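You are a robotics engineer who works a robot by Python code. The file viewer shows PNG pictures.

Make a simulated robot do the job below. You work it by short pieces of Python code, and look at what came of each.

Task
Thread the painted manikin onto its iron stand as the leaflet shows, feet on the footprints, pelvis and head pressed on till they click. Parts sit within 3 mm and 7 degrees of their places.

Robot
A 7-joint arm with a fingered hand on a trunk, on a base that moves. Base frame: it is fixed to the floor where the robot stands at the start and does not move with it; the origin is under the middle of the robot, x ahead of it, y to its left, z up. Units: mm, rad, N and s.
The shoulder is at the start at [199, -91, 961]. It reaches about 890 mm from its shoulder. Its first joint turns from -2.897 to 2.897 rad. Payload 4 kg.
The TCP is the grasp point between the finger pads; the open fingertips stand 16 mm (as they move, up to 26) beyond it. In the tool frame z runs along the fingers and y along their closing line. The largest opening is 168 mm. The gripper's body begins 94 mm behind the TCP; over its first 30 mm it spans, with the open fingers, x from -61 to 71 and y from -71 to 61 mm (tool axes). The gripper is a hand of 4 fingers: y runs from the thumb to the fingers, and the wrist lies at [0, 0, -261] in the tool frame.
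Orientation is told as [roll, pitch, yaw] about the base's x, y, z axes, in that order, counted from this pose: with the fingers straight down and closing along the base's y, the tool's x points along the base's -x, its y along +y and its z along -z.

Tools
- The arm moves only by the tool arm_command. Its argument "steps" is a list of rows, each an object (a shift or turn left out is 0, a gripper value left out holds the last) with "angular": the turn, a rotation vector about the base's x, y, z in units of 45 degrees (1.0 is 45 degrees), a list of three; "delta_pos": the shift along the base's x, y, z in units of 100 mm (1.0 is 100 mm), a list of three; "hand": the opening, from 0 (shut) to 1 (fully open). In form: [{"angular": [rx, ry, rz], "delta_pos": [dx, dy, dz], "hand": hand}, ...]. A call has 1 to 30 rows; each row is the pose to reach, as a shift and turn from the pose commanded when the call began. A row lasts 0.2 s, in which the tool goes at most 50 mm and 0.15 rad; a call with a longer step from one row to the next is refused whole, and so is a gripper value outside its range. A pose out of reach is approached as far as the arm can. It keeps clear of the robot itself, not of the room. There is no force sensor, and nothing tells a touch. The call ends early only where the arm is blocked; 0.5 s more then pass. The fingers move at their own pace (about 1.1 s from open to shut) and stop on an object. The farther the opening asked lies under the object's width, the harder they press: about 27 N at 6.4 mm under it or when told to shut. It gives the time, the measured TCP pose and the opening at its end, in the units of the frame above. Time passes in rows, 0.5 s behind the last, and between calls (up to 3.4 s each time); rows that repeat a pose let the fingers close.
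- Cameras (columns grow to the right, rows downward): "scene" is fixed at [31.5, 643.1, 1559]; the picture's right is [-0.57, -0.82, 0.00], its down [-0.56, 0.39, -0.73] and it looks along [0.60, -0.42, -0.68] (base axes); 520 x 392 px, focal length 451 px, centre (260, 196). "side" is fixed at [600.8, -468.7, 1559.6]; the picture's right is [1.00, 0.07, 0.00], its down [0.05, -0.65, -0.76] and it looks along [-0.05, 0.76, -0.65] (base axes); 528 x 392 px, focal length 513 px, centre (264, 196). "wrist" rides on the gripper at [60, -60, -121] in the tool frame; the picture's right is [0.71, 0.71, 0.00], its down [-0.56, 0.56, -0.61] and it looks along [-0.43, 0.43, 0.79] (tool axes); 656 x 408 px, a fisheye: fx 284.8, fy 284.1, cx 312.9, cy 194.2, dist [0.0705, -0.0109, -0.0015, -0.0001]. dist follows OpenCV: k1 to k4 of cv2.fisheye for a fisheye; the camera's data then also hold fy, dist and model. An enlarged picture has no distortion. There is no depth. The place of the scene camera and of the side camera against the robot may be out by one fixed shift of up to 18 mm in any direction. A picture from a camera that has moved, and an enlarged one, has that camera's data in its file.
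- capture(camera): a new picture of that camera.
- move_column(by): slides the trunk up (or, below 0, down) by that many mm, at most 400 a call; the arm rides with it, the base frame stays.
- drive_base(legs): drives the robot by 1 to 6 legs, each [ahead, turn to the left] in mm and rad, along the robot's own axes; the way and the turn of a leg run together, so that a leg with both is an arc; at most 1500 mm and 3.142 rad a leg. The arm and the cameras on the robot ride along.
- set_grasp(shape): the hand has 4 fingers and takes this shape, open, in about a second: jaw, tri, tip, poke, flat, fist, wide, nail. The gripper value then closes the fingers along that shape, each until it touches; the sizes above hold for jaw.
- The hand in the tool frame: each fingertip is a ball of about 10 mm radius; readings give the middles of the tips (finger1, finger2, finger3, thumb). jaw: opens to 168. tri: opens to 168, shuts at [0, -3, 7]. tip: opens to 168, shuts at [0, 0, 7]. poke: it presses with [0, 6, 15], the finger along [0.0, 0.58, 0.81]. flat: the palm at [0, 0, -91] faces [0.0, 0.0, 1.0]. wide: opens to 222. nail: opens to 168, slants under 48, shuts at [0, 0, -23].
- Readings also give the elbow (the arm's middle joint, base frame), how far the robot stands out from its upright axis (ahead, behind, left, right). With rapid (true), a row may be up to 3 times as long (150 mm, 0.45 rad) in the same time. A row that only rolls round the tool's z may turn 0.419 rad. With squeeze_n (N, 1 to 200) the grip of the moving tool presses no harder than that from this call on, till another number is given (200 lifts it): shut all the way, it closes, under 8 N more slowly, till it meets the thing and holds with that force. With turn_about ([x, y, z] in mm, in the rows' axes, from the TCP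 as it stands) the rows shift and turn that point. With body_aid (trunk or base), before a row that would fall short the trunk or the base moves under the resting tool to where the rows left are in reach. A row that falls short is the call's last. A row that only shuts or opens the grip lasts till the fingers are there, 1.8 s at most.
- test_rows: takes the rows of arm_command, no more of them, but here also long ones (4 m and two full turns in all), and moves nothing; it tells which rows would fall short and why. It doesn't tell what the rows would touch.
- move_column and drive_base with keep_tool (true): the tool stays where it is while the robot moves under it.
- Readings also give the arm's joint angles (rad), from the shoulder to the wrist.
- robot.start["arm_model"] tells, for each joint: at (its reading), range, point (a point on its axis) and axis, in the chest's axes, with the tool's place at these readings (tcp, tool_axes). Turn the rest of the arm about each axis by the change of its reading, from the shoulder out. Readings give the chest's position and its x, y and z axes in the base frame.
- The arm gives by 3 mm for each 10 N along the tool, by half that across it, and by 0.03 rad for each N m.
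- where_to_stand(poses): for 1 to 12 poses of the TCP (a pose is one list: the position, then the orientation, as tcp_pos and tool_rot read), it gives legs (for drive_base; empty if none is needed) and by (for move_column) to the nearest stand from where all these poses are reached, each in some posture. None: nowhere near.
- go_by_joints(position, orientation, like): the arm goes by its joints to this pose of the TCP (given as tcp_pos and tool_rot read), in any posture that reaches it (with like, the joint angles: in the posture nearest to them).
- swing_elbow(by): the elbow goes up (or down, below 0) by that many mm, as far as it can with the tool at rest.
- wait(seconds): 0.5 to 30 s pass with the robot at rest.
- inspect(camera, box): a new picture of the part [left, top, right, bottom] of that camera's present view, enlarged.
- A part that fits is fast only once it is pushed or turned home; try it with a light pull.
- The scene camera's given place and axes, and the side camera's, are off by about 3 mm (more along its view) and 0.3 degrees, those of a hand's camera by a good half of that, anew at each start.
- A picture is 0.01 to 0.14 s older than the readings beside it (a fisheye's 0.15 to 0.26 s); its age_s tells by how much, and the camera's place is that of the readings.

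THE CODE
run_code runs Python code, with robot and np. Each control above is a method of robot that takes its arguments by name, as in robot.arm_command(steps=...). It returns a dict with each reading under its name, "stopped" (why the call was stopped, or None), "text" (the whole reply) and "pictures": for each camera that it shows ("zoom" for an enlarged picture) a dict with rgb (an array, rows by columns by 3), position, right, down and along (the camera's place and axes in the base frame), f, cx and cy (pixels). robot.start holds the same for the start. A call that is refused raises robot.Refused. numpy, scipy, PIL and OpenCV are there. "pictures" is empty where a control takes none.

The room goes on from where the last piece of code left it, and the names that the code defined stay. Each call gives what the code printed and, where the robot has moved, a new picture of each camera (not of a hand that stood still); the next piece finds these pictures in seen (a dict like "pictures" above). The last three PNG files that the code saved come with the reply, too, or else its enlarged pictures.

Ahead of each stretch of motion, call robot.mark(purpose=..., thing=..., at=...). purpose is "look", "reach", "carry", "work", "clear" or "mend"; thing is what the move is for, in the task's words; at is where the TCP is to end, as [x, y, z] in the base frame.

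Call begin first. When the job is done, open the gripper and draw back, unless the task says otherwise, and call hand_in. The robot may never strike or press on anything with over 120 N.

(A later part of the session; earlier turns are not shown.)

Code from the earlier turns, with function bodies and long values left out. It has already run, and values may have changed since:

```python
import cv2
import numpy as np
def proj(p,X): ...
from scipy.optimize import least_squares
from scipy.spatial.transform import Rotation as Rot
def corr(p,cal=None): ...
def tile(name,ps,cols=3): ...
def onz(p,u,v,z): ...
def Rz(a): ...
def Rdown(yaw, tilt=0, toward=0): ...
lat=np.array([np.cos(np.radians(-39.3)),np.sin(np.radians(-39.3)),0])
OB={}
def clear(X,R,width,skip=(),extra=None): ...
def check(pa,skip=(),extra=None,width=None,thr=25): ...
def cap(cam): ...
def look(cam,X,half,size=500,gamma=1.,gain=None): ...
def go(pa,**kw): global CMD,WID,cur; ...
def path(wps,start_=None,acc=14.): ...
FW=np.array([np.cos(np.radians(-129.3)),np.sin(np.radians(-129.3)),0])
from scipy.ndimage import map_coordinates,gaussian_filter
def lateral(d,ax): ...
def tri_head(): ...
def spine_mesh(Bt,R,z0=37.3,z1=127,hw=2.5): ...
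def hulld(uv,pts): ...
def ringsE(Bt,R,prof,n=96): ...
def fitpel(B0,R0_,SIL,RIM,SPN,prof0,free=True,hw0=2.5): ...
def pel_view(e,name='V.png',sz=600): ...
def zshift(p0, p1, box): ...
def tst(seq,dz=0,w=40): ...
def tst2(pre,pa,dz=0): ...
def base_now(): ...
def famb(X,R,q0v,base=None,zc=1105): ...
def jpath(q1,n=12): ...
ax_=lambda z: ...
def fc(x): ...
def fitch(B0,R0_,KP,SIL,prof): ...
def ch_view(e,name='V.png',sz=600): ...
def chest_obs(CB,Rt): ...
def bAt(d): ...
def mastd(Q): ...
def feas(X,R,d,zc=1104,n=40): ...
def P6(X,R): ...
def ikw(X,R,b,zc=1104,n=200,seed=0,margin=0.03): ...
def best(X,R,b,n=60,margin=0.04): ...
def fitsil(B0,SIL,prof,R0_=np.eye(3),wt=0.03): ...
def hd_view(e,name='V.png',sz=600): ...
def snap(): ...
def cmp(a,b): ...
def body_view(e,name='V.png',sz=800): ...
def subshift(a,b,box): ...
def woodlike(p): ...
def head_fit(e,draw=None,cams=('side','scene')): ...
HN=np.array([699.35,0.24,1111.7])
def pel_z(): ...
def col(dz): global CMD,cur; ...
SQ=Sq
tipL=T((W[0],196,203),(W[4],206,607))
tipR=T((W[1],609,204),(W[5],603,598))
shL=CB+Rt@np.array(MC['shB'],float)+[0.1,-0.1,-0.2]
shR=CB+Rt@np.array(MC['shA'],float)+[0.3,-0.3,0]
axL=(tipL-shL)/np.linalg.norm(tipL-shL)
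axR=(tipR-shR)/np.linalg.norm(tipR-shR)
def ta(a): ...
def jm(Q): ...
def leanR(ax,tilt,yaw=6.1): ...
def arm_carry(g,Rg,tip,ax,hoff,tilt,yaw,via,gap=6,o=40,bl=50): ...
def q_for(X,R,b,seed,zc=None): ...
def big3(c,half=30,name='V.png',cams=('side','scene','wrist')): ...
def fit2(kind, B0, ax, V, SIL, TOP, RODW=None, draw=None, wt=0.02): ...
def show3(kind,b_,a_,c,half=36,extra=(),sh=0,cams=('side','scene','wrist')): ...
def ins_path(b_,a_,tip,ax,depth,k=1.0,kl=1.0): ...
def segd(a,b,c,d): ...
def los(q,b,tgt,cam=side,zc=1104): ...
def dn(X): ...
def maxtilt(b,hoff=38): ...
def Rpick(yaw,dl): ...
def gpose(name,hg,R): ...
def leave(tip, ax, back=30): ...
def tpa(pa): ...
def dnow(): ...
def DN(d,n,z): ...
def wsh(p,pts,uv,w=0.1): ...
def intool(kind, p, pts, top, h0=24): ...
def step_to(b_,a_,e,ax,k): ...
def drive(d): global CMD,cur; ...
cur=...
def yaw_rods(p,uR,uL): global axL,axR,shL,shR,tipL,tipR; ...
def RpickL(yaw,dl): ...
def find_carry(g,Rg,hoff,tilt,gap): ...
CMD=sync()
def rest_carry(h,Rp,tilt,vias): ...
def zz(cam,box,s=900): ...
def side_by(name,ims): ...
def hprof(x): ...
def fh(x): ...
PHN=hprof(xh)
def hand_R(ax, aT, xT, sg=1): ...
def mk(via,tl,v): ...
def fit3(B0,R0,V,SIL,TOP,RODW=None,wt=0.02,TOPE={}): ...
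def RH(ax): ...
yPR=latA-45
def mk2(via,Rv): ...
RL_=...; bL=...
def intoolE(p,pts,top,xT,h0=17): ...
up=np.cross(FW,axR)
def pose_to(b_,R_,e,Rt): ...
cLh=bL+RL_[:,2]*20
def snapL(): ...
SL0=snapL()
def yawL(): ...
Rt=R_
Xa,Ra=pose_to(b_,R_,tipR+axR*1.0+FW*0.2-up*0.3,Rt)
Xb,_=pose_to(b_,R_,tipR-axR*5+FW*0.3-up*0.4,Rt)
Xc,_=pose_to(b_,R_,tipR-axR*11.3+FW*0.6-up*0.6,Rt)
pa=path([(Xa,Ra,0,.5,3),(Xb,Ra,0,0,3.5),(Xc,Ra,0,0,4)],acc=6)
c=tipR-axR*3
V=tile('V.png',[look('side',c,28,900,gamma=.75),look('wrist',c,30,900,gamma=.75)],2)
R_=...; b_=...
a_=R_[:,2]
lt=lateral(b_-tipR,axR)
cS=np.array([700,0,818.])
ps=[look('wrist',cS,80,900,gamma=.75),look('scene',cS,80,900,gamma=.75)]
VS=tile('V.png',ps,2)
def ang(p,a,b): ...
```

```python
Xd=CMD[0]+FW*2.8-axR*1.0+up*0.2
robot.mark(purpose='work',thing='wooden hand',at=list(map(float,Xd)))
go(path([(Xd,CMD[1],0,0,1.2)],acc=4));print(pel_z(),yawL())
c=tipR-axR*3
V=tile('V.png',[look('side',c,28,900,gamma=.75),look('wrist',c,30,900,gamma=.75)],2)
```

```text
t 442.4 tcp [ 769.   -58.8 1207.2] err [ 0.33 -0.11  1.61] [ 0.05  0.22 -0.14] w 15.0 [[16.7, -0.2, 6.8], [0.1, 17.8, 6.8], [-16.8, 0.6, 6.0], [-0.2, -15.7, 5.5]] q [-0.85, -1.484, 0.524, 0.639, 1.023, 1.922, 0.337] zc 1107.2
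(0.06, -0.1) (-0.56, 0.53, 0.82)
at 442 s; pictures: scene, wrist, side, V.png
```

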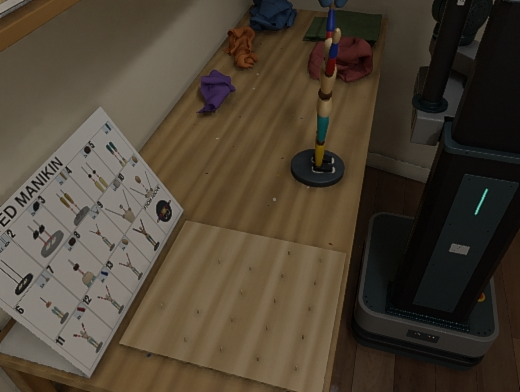

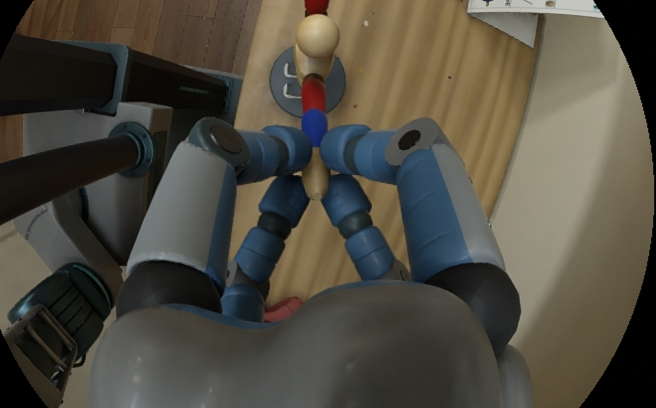

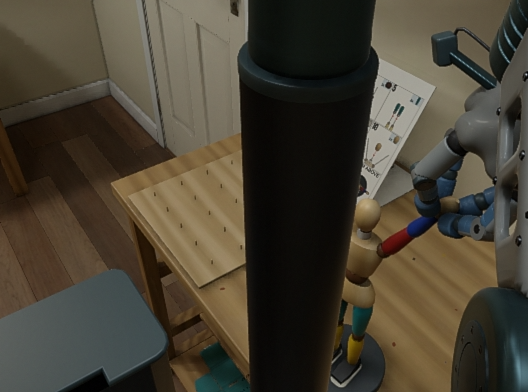

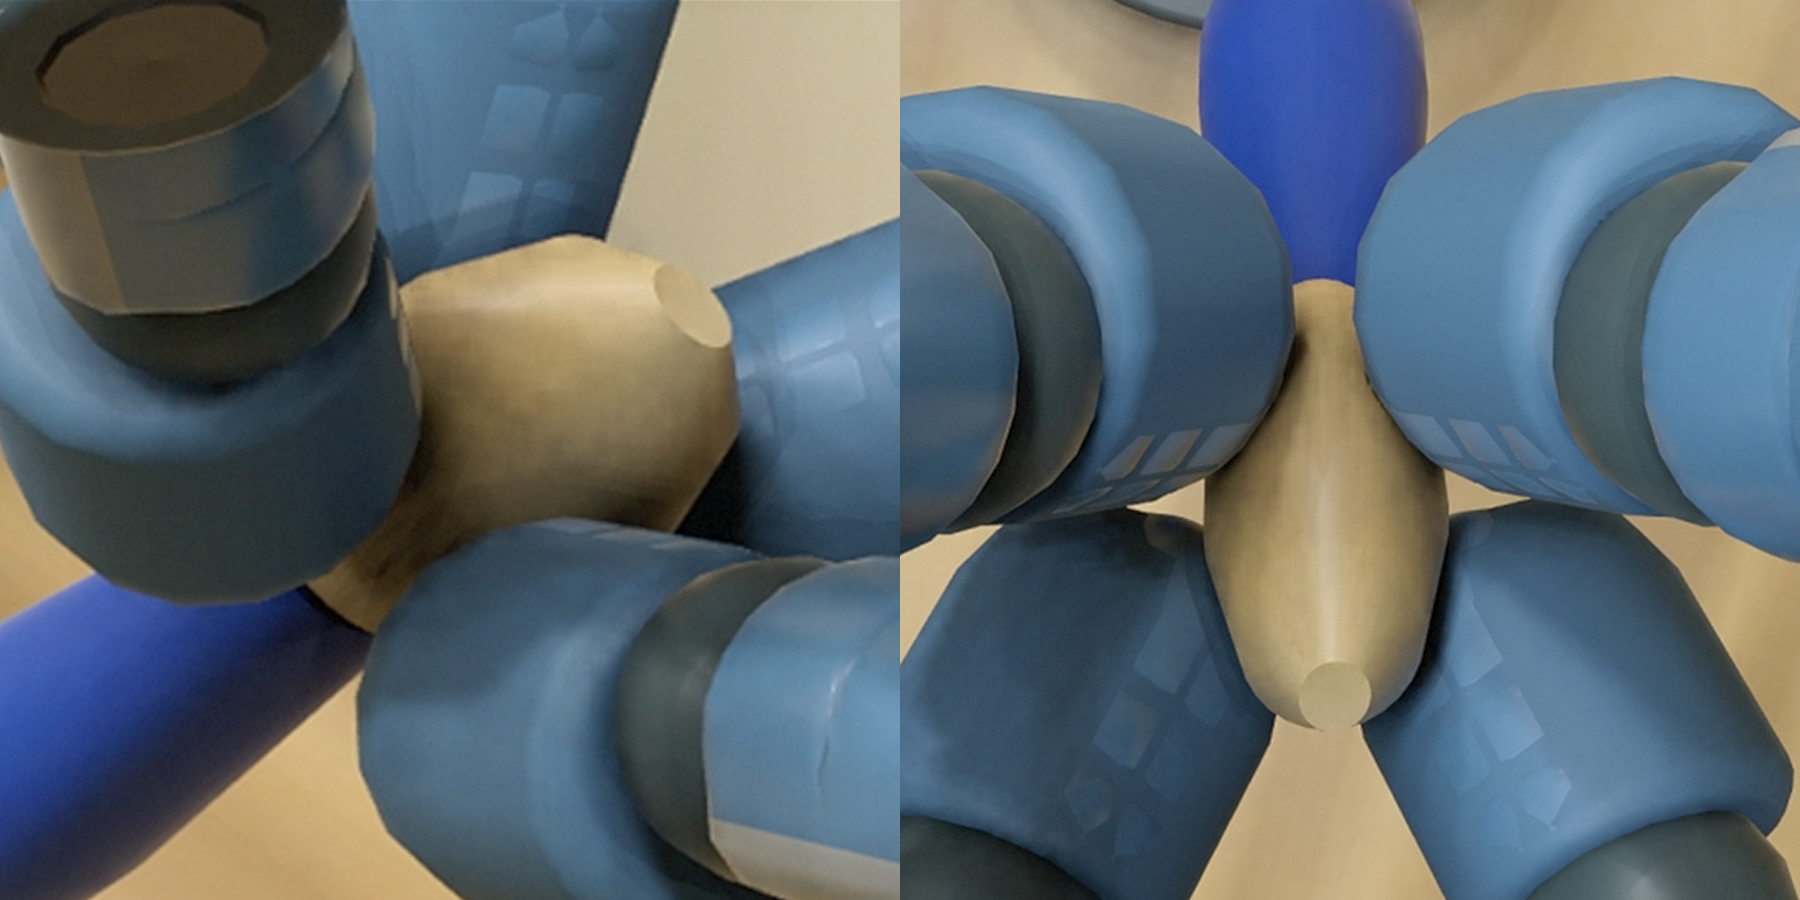

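```python
ps=[look('scene',(tipR+shR)/2+[0,0,10],60,620,gamma=.8),dict(SL0),snapL()]
ps[1]['rgb']=cv2.resize(ps[1]['rgb'].astype(np.uint8),(620,620));ps[2]['rgb']=cv2.resize(ps[2]['rgb'].astype(np.uint8),(620,620))
tile('V.png',ps,3);print(cmp(SQ,snap()))
```

```text
('head', (20, 49, 0.32), 'pelvis', (1, 1, 0.93), 'stand', (0, 0, 0.95))
at 442 s; pictures: V.png
```

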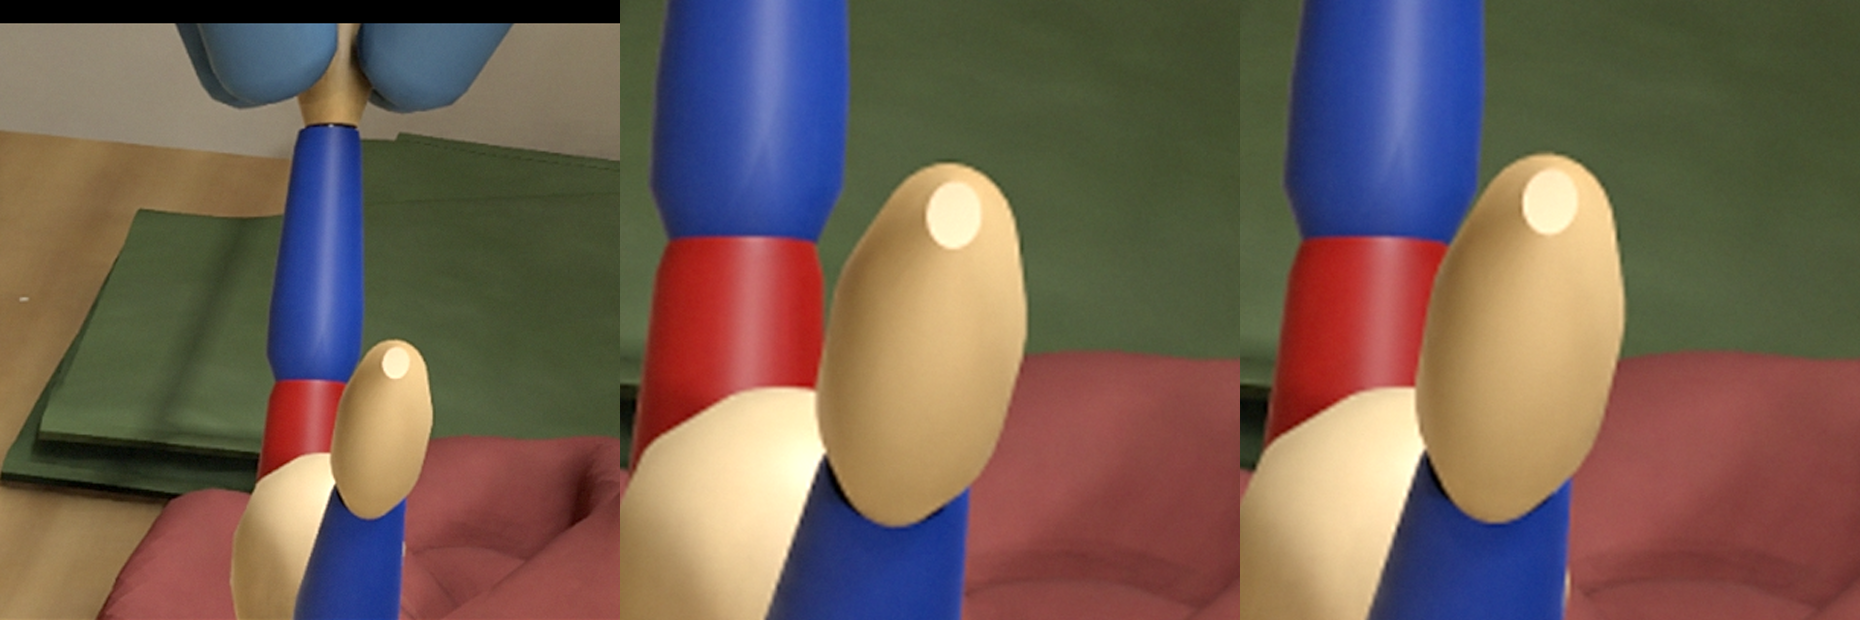

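```python
robot.mark(purpose='clear',thing='wooden hand',at=list(map(float,CMD[0])))
go([(CMD[0],CMD[1],38)]);print(pel_z())
V=tile('V.png',[look('side',c,30,620,gamma=.75),look('wrist',c,30,620,gamma=.75),look('scene',(tipR+shR)/2+[0,0,10],60,620,gamma=.8)],3)
```

```text
t 443.5 tcp [ 769.   -58.9 1207.3] err [ 0.33 -0.21  1.71] [-0.    0.21 -0.2 ] w 37.3 [[29.3, -0.6, 7.3], [-0.4, 28.2, 7.8], [-27.4, 0.4, 7.0], [0.6, -28.3, 7.3]] q [-0.85, -1.484, 0.522, 0.639, 1.021, 1.922, 0.337] zc 1107.2
(0.06, -0.1)
at 444 s; pictures: scene, wrist, side, V.png
```

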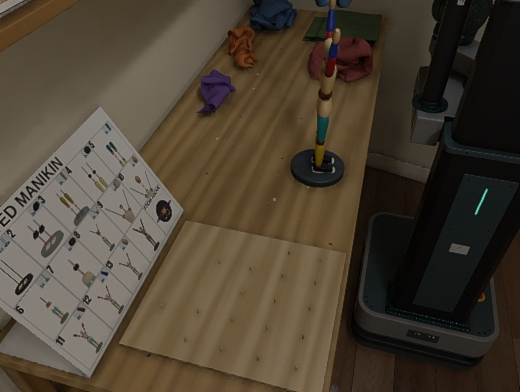

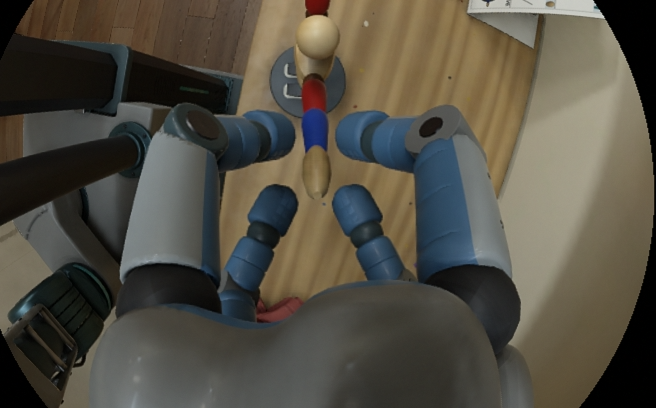

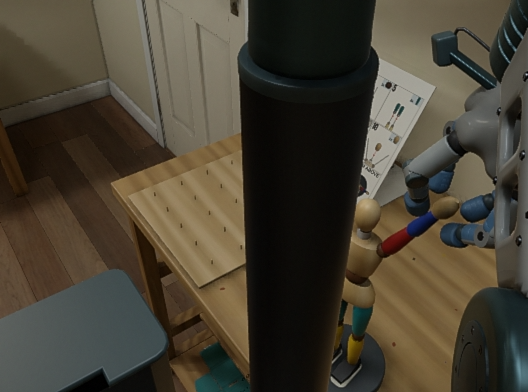

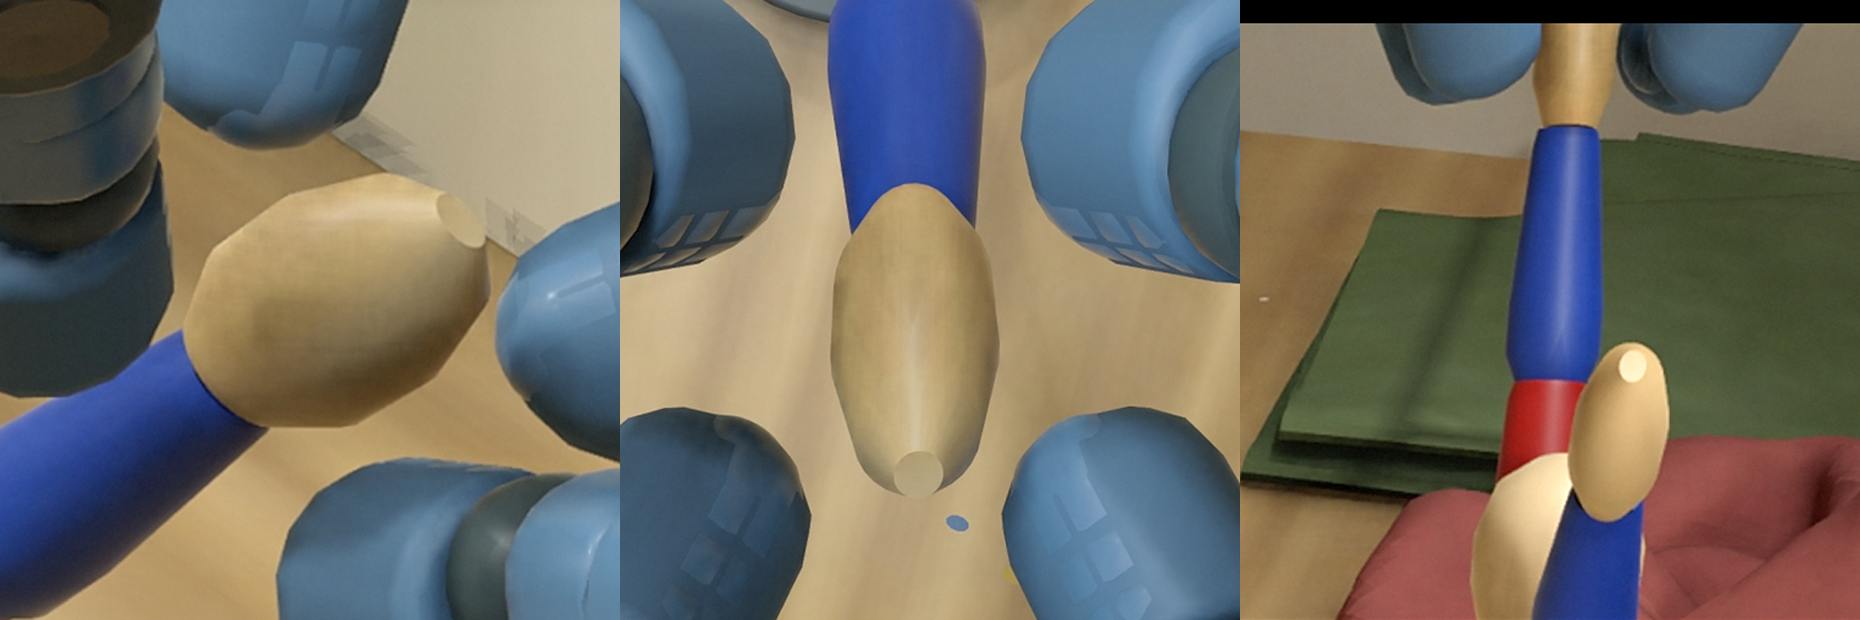

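```python
cS0=np.array([699.5,0,0]);M=Rz(-1.3)
tipR,tipL,shR,shL=[cS0+M@(t-cS0) for t in (tipR,tipL,shR,shL)];axR=M@axR;axL=M@axL;latA=np.degrees(np.arctan2(*(tipR-tipL)[1::-1]));print(latA)
bR,RR_,sh=fit3(tipR-axR*12.4,RH(axR),V,{0:[(185,330),(213,248),(285,197),(390,174),(445,192),(485,237),(490,292),(436,378),(357,425),(255,426),(210,390)],
 1:[(915,183),(858,228),(835,280),(831,345),(856,455),(918,498),(975,455),(999,345),(994,280),(973,226)]},{0:(460,220),1:(918,474)})
print(lateral(bR-tipR,axR),(bR-tipR)@axR,np.degrees(np.arccos(RR_[:,2]@axR)))
OB['handR']=[(bR+RR_[:,2]*8,bR+RR_[:,2]*25,10.5)]
X1=leave(tipR,axR,44);print(X1-CMD[0])
cpE=DN(dnow()-110,300,1238)
sel=None
for tl1,tl2,RE in ((20,13,leanR(axR,0,yPR)),(19,10,Rdown(yPR,3,-39)),(18,10,Rdown(yPR,4,50))):
    pa=path([(X1,leanR(axR,tl1,yPR),52,6,13),(X1+FW*45+[0,0,2],leanR(axR,tl2,yPR),70,20,28),(cpE,RE,90,0,35)],acc=10)
    t_=tpa(pa);print(tl1,len(pa),t_)
    if t_.startswith('every'): sel=pa;break
if sel: check(pa)
```

```text
-39.14589834627023
bottom [ 761.23  -51.22 1185.6 ] axis (np.float64(28.94702181854696), np.float64(-39.800331817192)) rot [ 0.2   1.05 -2.18] wshift [ 0.27 -1.34  0.51] rms 0.23 [-0.   0.7  0.4 -0.1  0.   0.  -0.   0.5  0.5  0.2  0.  -0.   0.1  0.1 -0.  -0.1 -0.1 -0.   0.  -0.1 -0.1  0.1 -0.   0.  -0. ]
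[-0.14 -0.57 -0.14] -12.978473673825702 1.0676778100858346
[ 12.45 -10.21  30.41]
20 11 every row is in reach
11 rows; clearances {'handR': (np.float64(8.6), 0), 'blueR': (np.float64(12.5), 0), 'arms': (np.float64(15.9), 0)}
every row is in reach
at 444 s; pictures: scene, wrist, side
```

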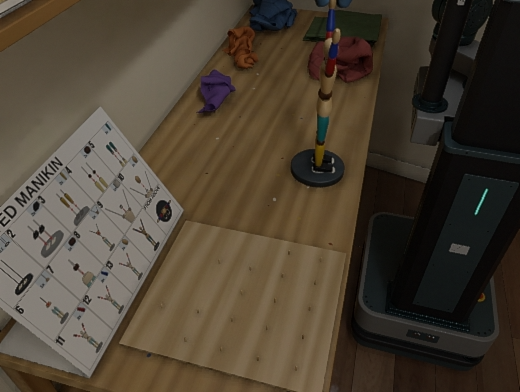

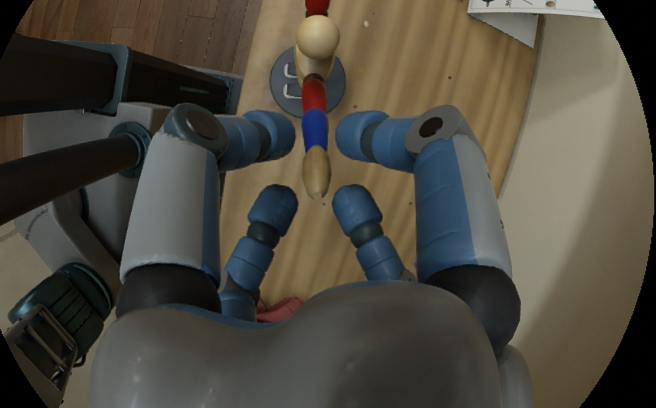

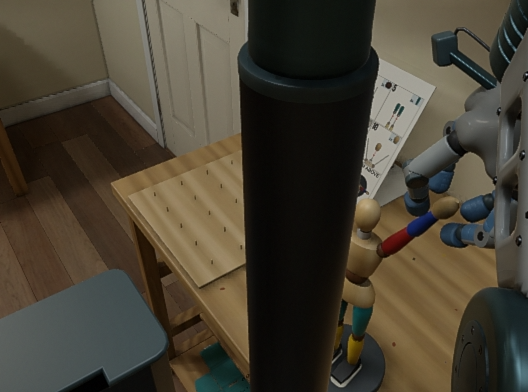

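```python
sel=None
for dd,nn,zz_ in ((-20,290,1238),(-50,290,1238),(10,310,1238),(-110,300,1238)):
    cpE=DN(dnow()+dd,nn,zz_)
    pa=path([(X1,leanR(axR,20,yPR),52,6,13),(X1+FW*45+[0,0,2],leanR(axR,13,yPR),66,20,28),(cpE,leanR(axR,2,yPR),80,0,35)],acc=10)
    t_=tpa(pa);print(dd,nn,len(pa),t_)
    if t_.startswith('every'): sel=pa;break
if sel and check(pa):
    robot.mark(purpose='clear',thing='wooden hand',at=list(map(float,cpE)))
    go(pa);print(pel_z(),'out of reach' in cur['text'],{k:round(v) for k,v in clear(np.array(cur['tcp_pos']),CMD[1],80).items() if v<200})
    ps=[look('scene',np.array([700,0,1010.]),190,900,gamma=.8),look('wrist',np.array([700,0,1130.]),130,900,gamma=.8)];V=tile('V.png',ps,2)
```

```text
-20 290 13 every row is in reach
13 rows; clearances {'handR': (np.float64(8.5), 0), 'blueR': (np.float64(12.2), 0), 'arms': (np.float64(15.7), 0)}
every row is in reach
t 446.6 tcp [ 733.  -239.2 1239.5] err [0.66 1.8  1.5 ] [ 0.34 -0.08  0.1 ] w 78.3 [[48.8, -0.1, 6.9], [-0.5, 49.4, 6.8], [-48.8, -0.1, 6.8], [0.3, -48.7, 6.7]] q [-0.738, -1.689, -0.131, 1.367, 0.093, 1.88, 1.323] zc 1107.2
(0.06, -0.1) False {'head': 183, 'arms': 129, 'redR': 153, 'blueR': 127, 'handR': 114}
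at 447 s; pictures: scene, wrist, side, V.png
```

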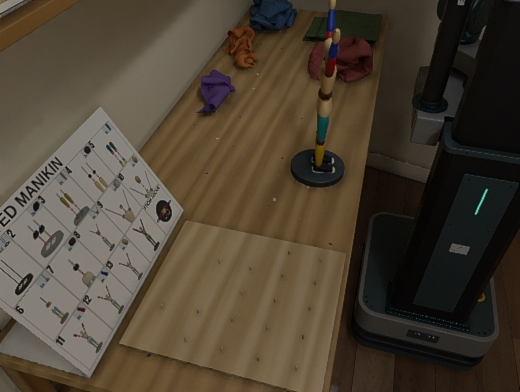

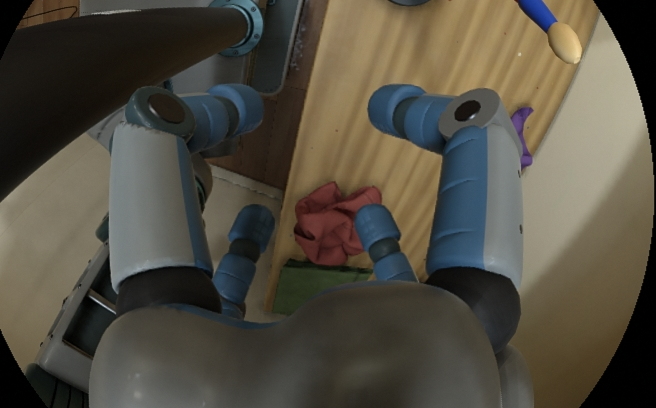

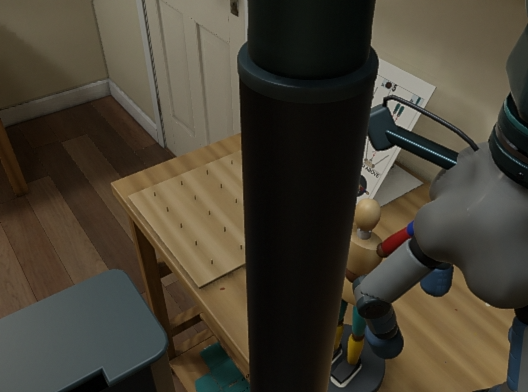

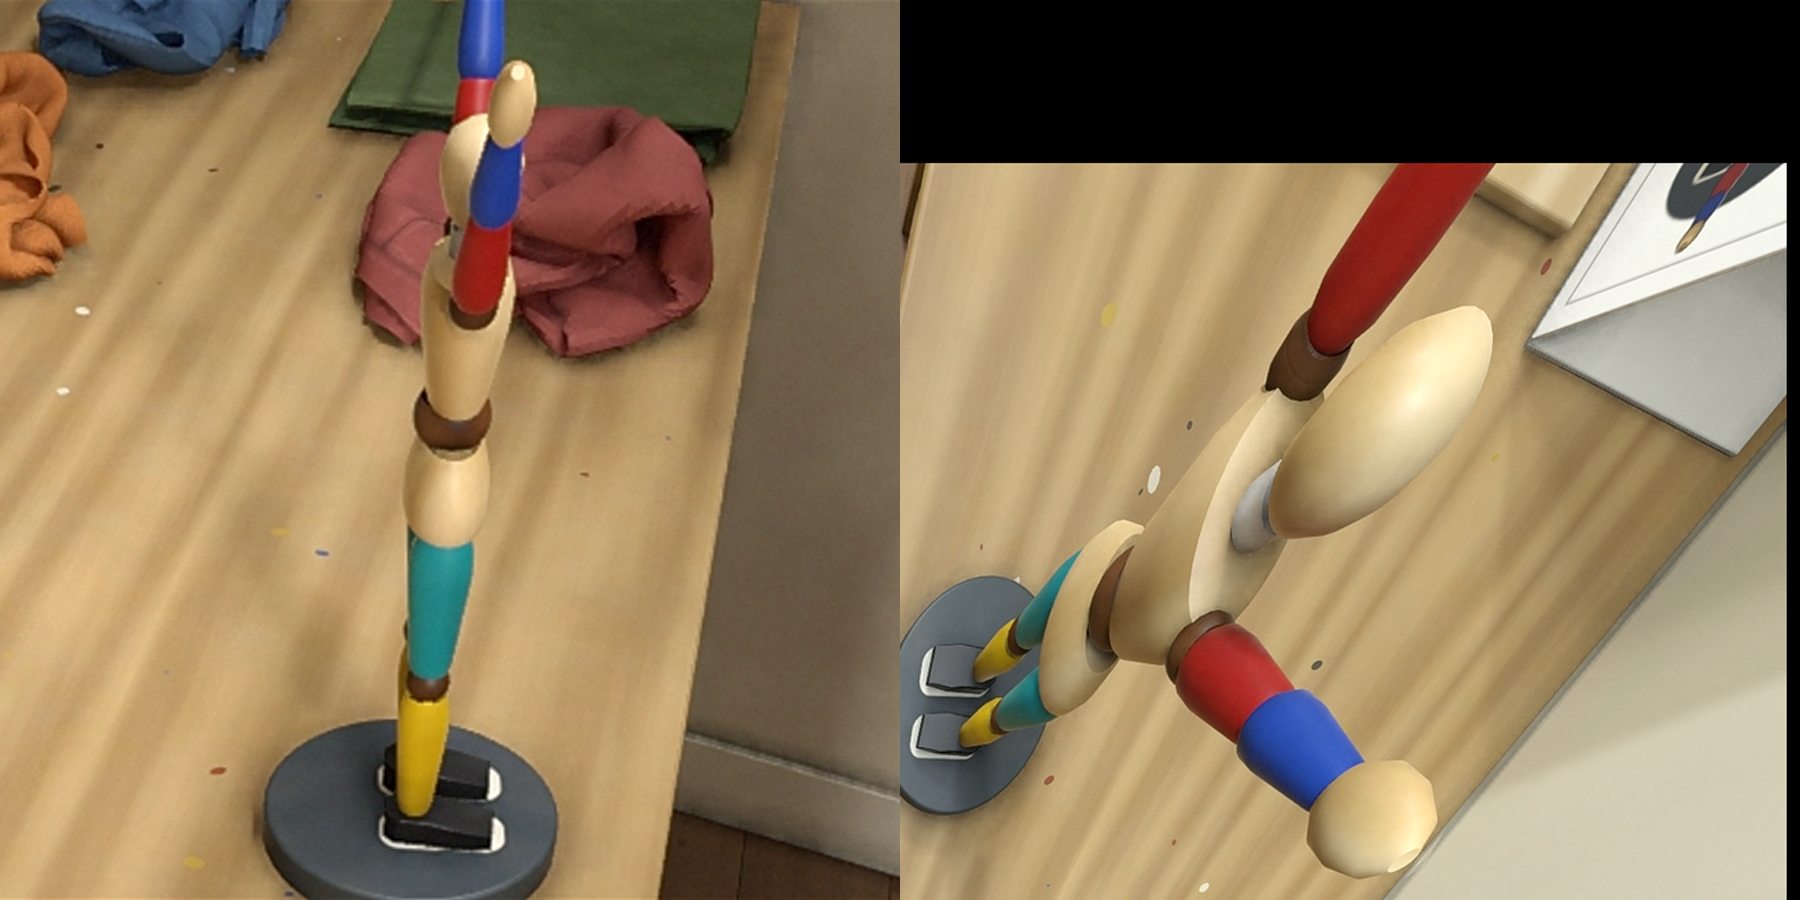

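```python
S_=snap()
a=SQ[0]['rgb'].astype(float);b=S_[0]['rgb'].astype(float)
def top_edge(im,x0,x1,y0,y1):
    out=[]
    for x in range(x0,x1,6):
        col=im[y0:y1,x-2:x+3].mean(1);v=col[:,0]*0+col[:,1];g_=np.gradient(gaussian_filter(v,1.5));j=g_.argmax()
        if 0<j<len(g_)-1: out.append(y0+j+0.5*(g_[j-1]-g_[j+1])/(g_[j-1]-2*g_[j]+g_[j+1]))
    return np.array(out)
side_by('V1.png',[a,b])
ps=[dict(SQ[1]),dict(S_[1])]
for nm,(x0,x1,y0,y1) in (('pelvis lower edge',(390,520,720,800)),('waist lower edge',(440,530,330,385))):
    f=lambda im,sg: top_edge(sg*im.astype(float)[:,:,[0,0,0]],x0,x1,y0,y1)
    sg=-1 if nm[0]=='p' else 1
    d=f(S_[1]['rgb'],sg)-f(SQ[1]['rgb'],sg);print(nm,'shift down px',np.median(d).round(2),'(10 px per mm)')
V=tile('V.png',[look('scene',tipL,28,900,gamma=.8),look('side',HN+[0,0,10],35,900,gamma=.8)],2)
```

```text
pelvis lower edge shift down px 0.04 (10 px per mm)
waist lower edge shift down px 1.04 (10 px per mm)
at 447 s; pictures: V1.png, V.png
```

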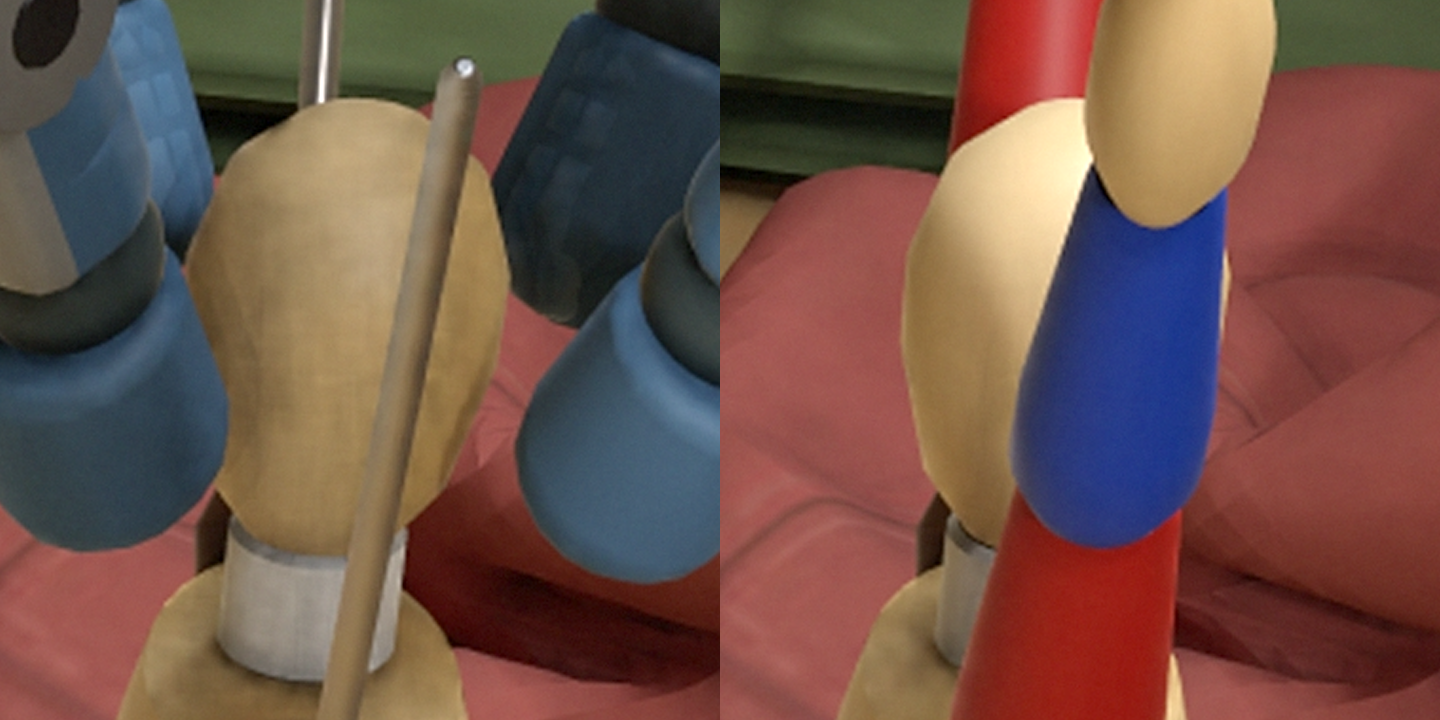

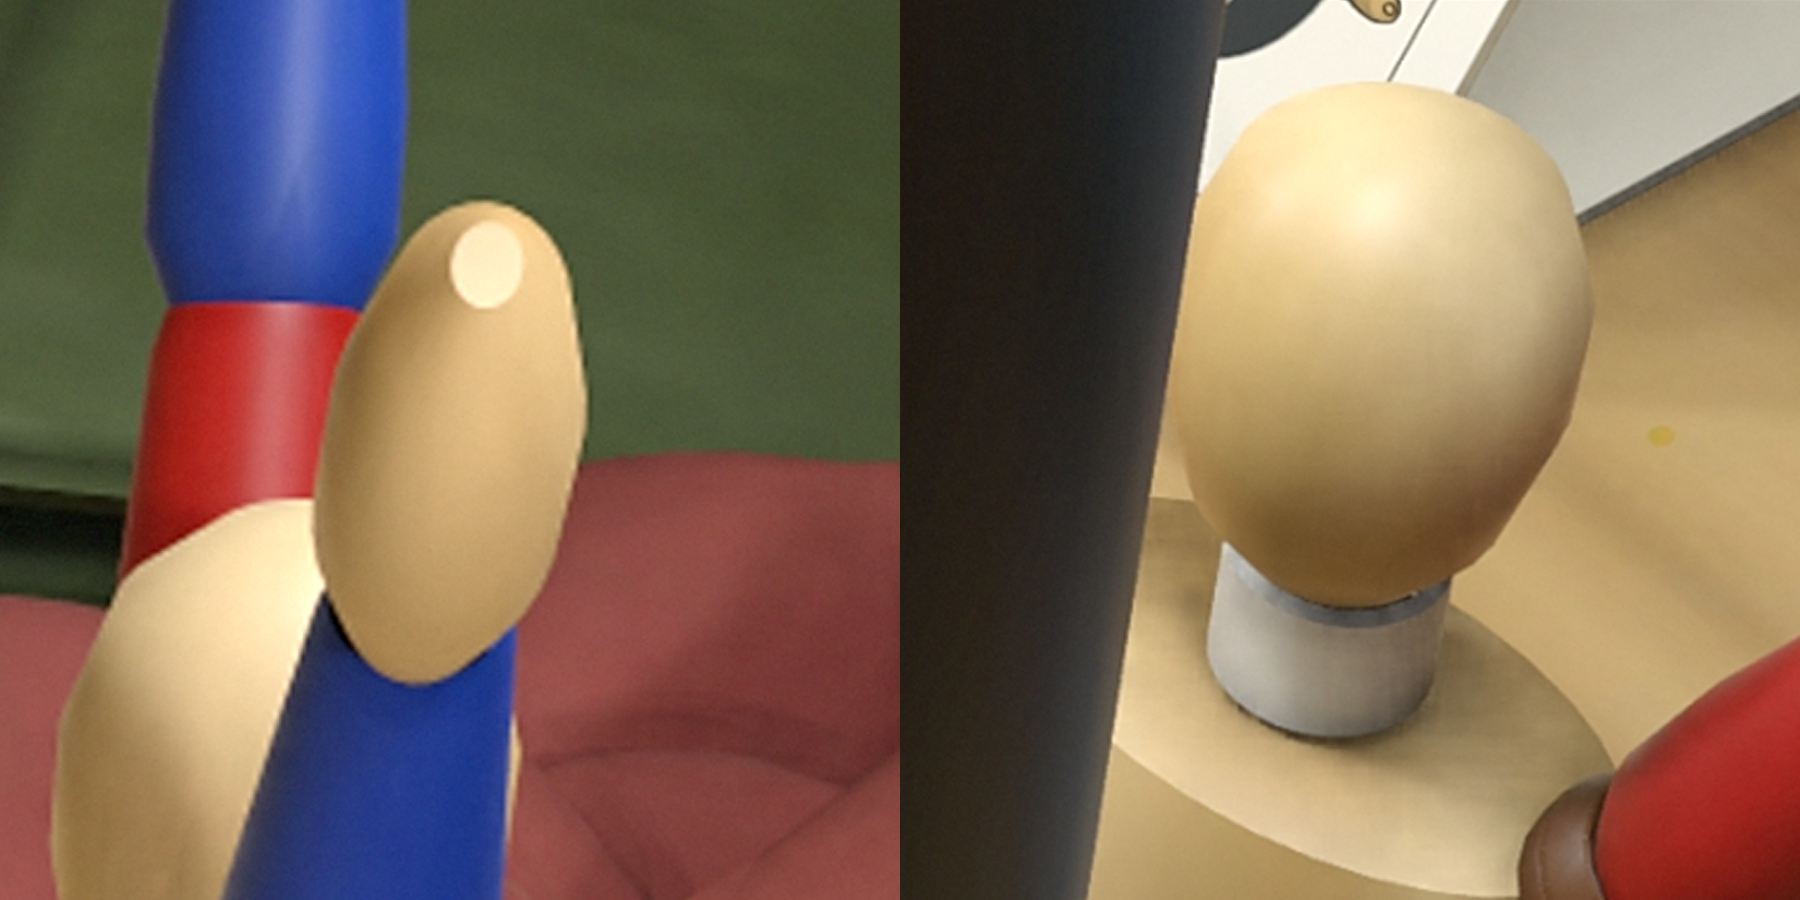

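```python
q=corr(V[0]);pts=[(487,200),(420,230),(345,345),(322,430),(313,515),(325,590),(360,650),(418,684),(470,662),(530,610),(565,520),(587,400),(567,258)]
B0=cS0+Rz(-1.3)@(bL-cS0);R0h=RH(axL)
def f(x):
    B=B0+x[:3];R=R0h@Rot.from_rotvec(np.radians(x[3:6])).as_matrix()
    return np.r_[hulld(proj(q,ringsE(B,R,PHN)),pts)/16,(proj(q,B+R[:,2]*PHN[-1][0])[0]-(487,265))/16*1.5,x[:3]*.3,x[5]*.02]
s=least_squares(f,np.zeros(6));print('shift',s.x[:3],'rot',s.x[3:],'tilt off rod',np.hypot(*s.x[3:5]).round(1))
st=robot.start['pictures']['scene']['rgb'];nw=cap('scene')['rgb']
side_by('V.png',[cv2.resize(np.clip(i*1.5,0,255).astype(np.uint8),None,fx=1.7,fy=1.7) for i in (st.astype(float),nw.astype(float))])
```

```text
shift [-0.3   0.13 -0.54] rot [-0.03 -3.56 -5.74] tilt off rod 3.6
at 447 s; pictures: V.png
```

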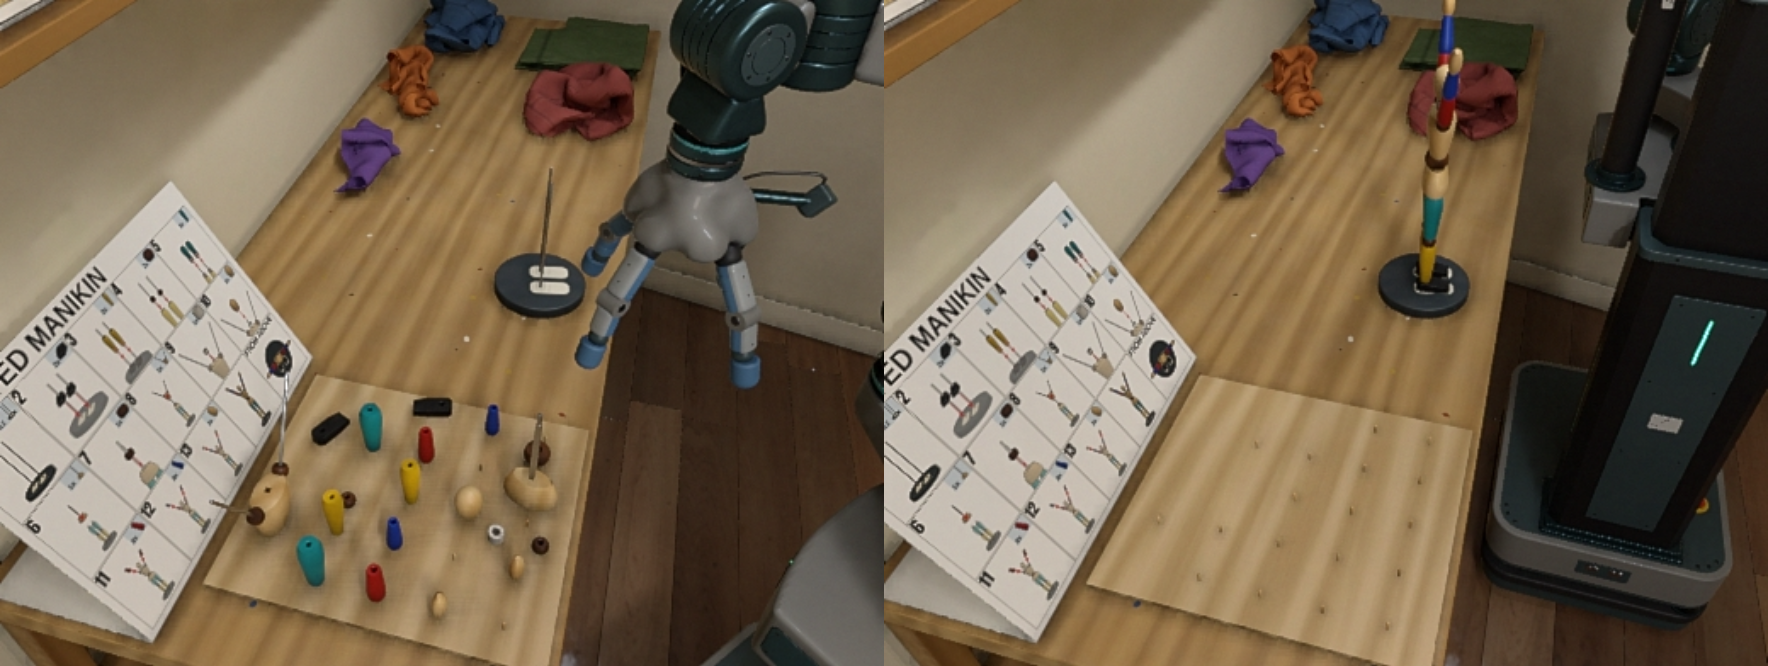

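Request:
hand_in()

```text
Handed in.
```

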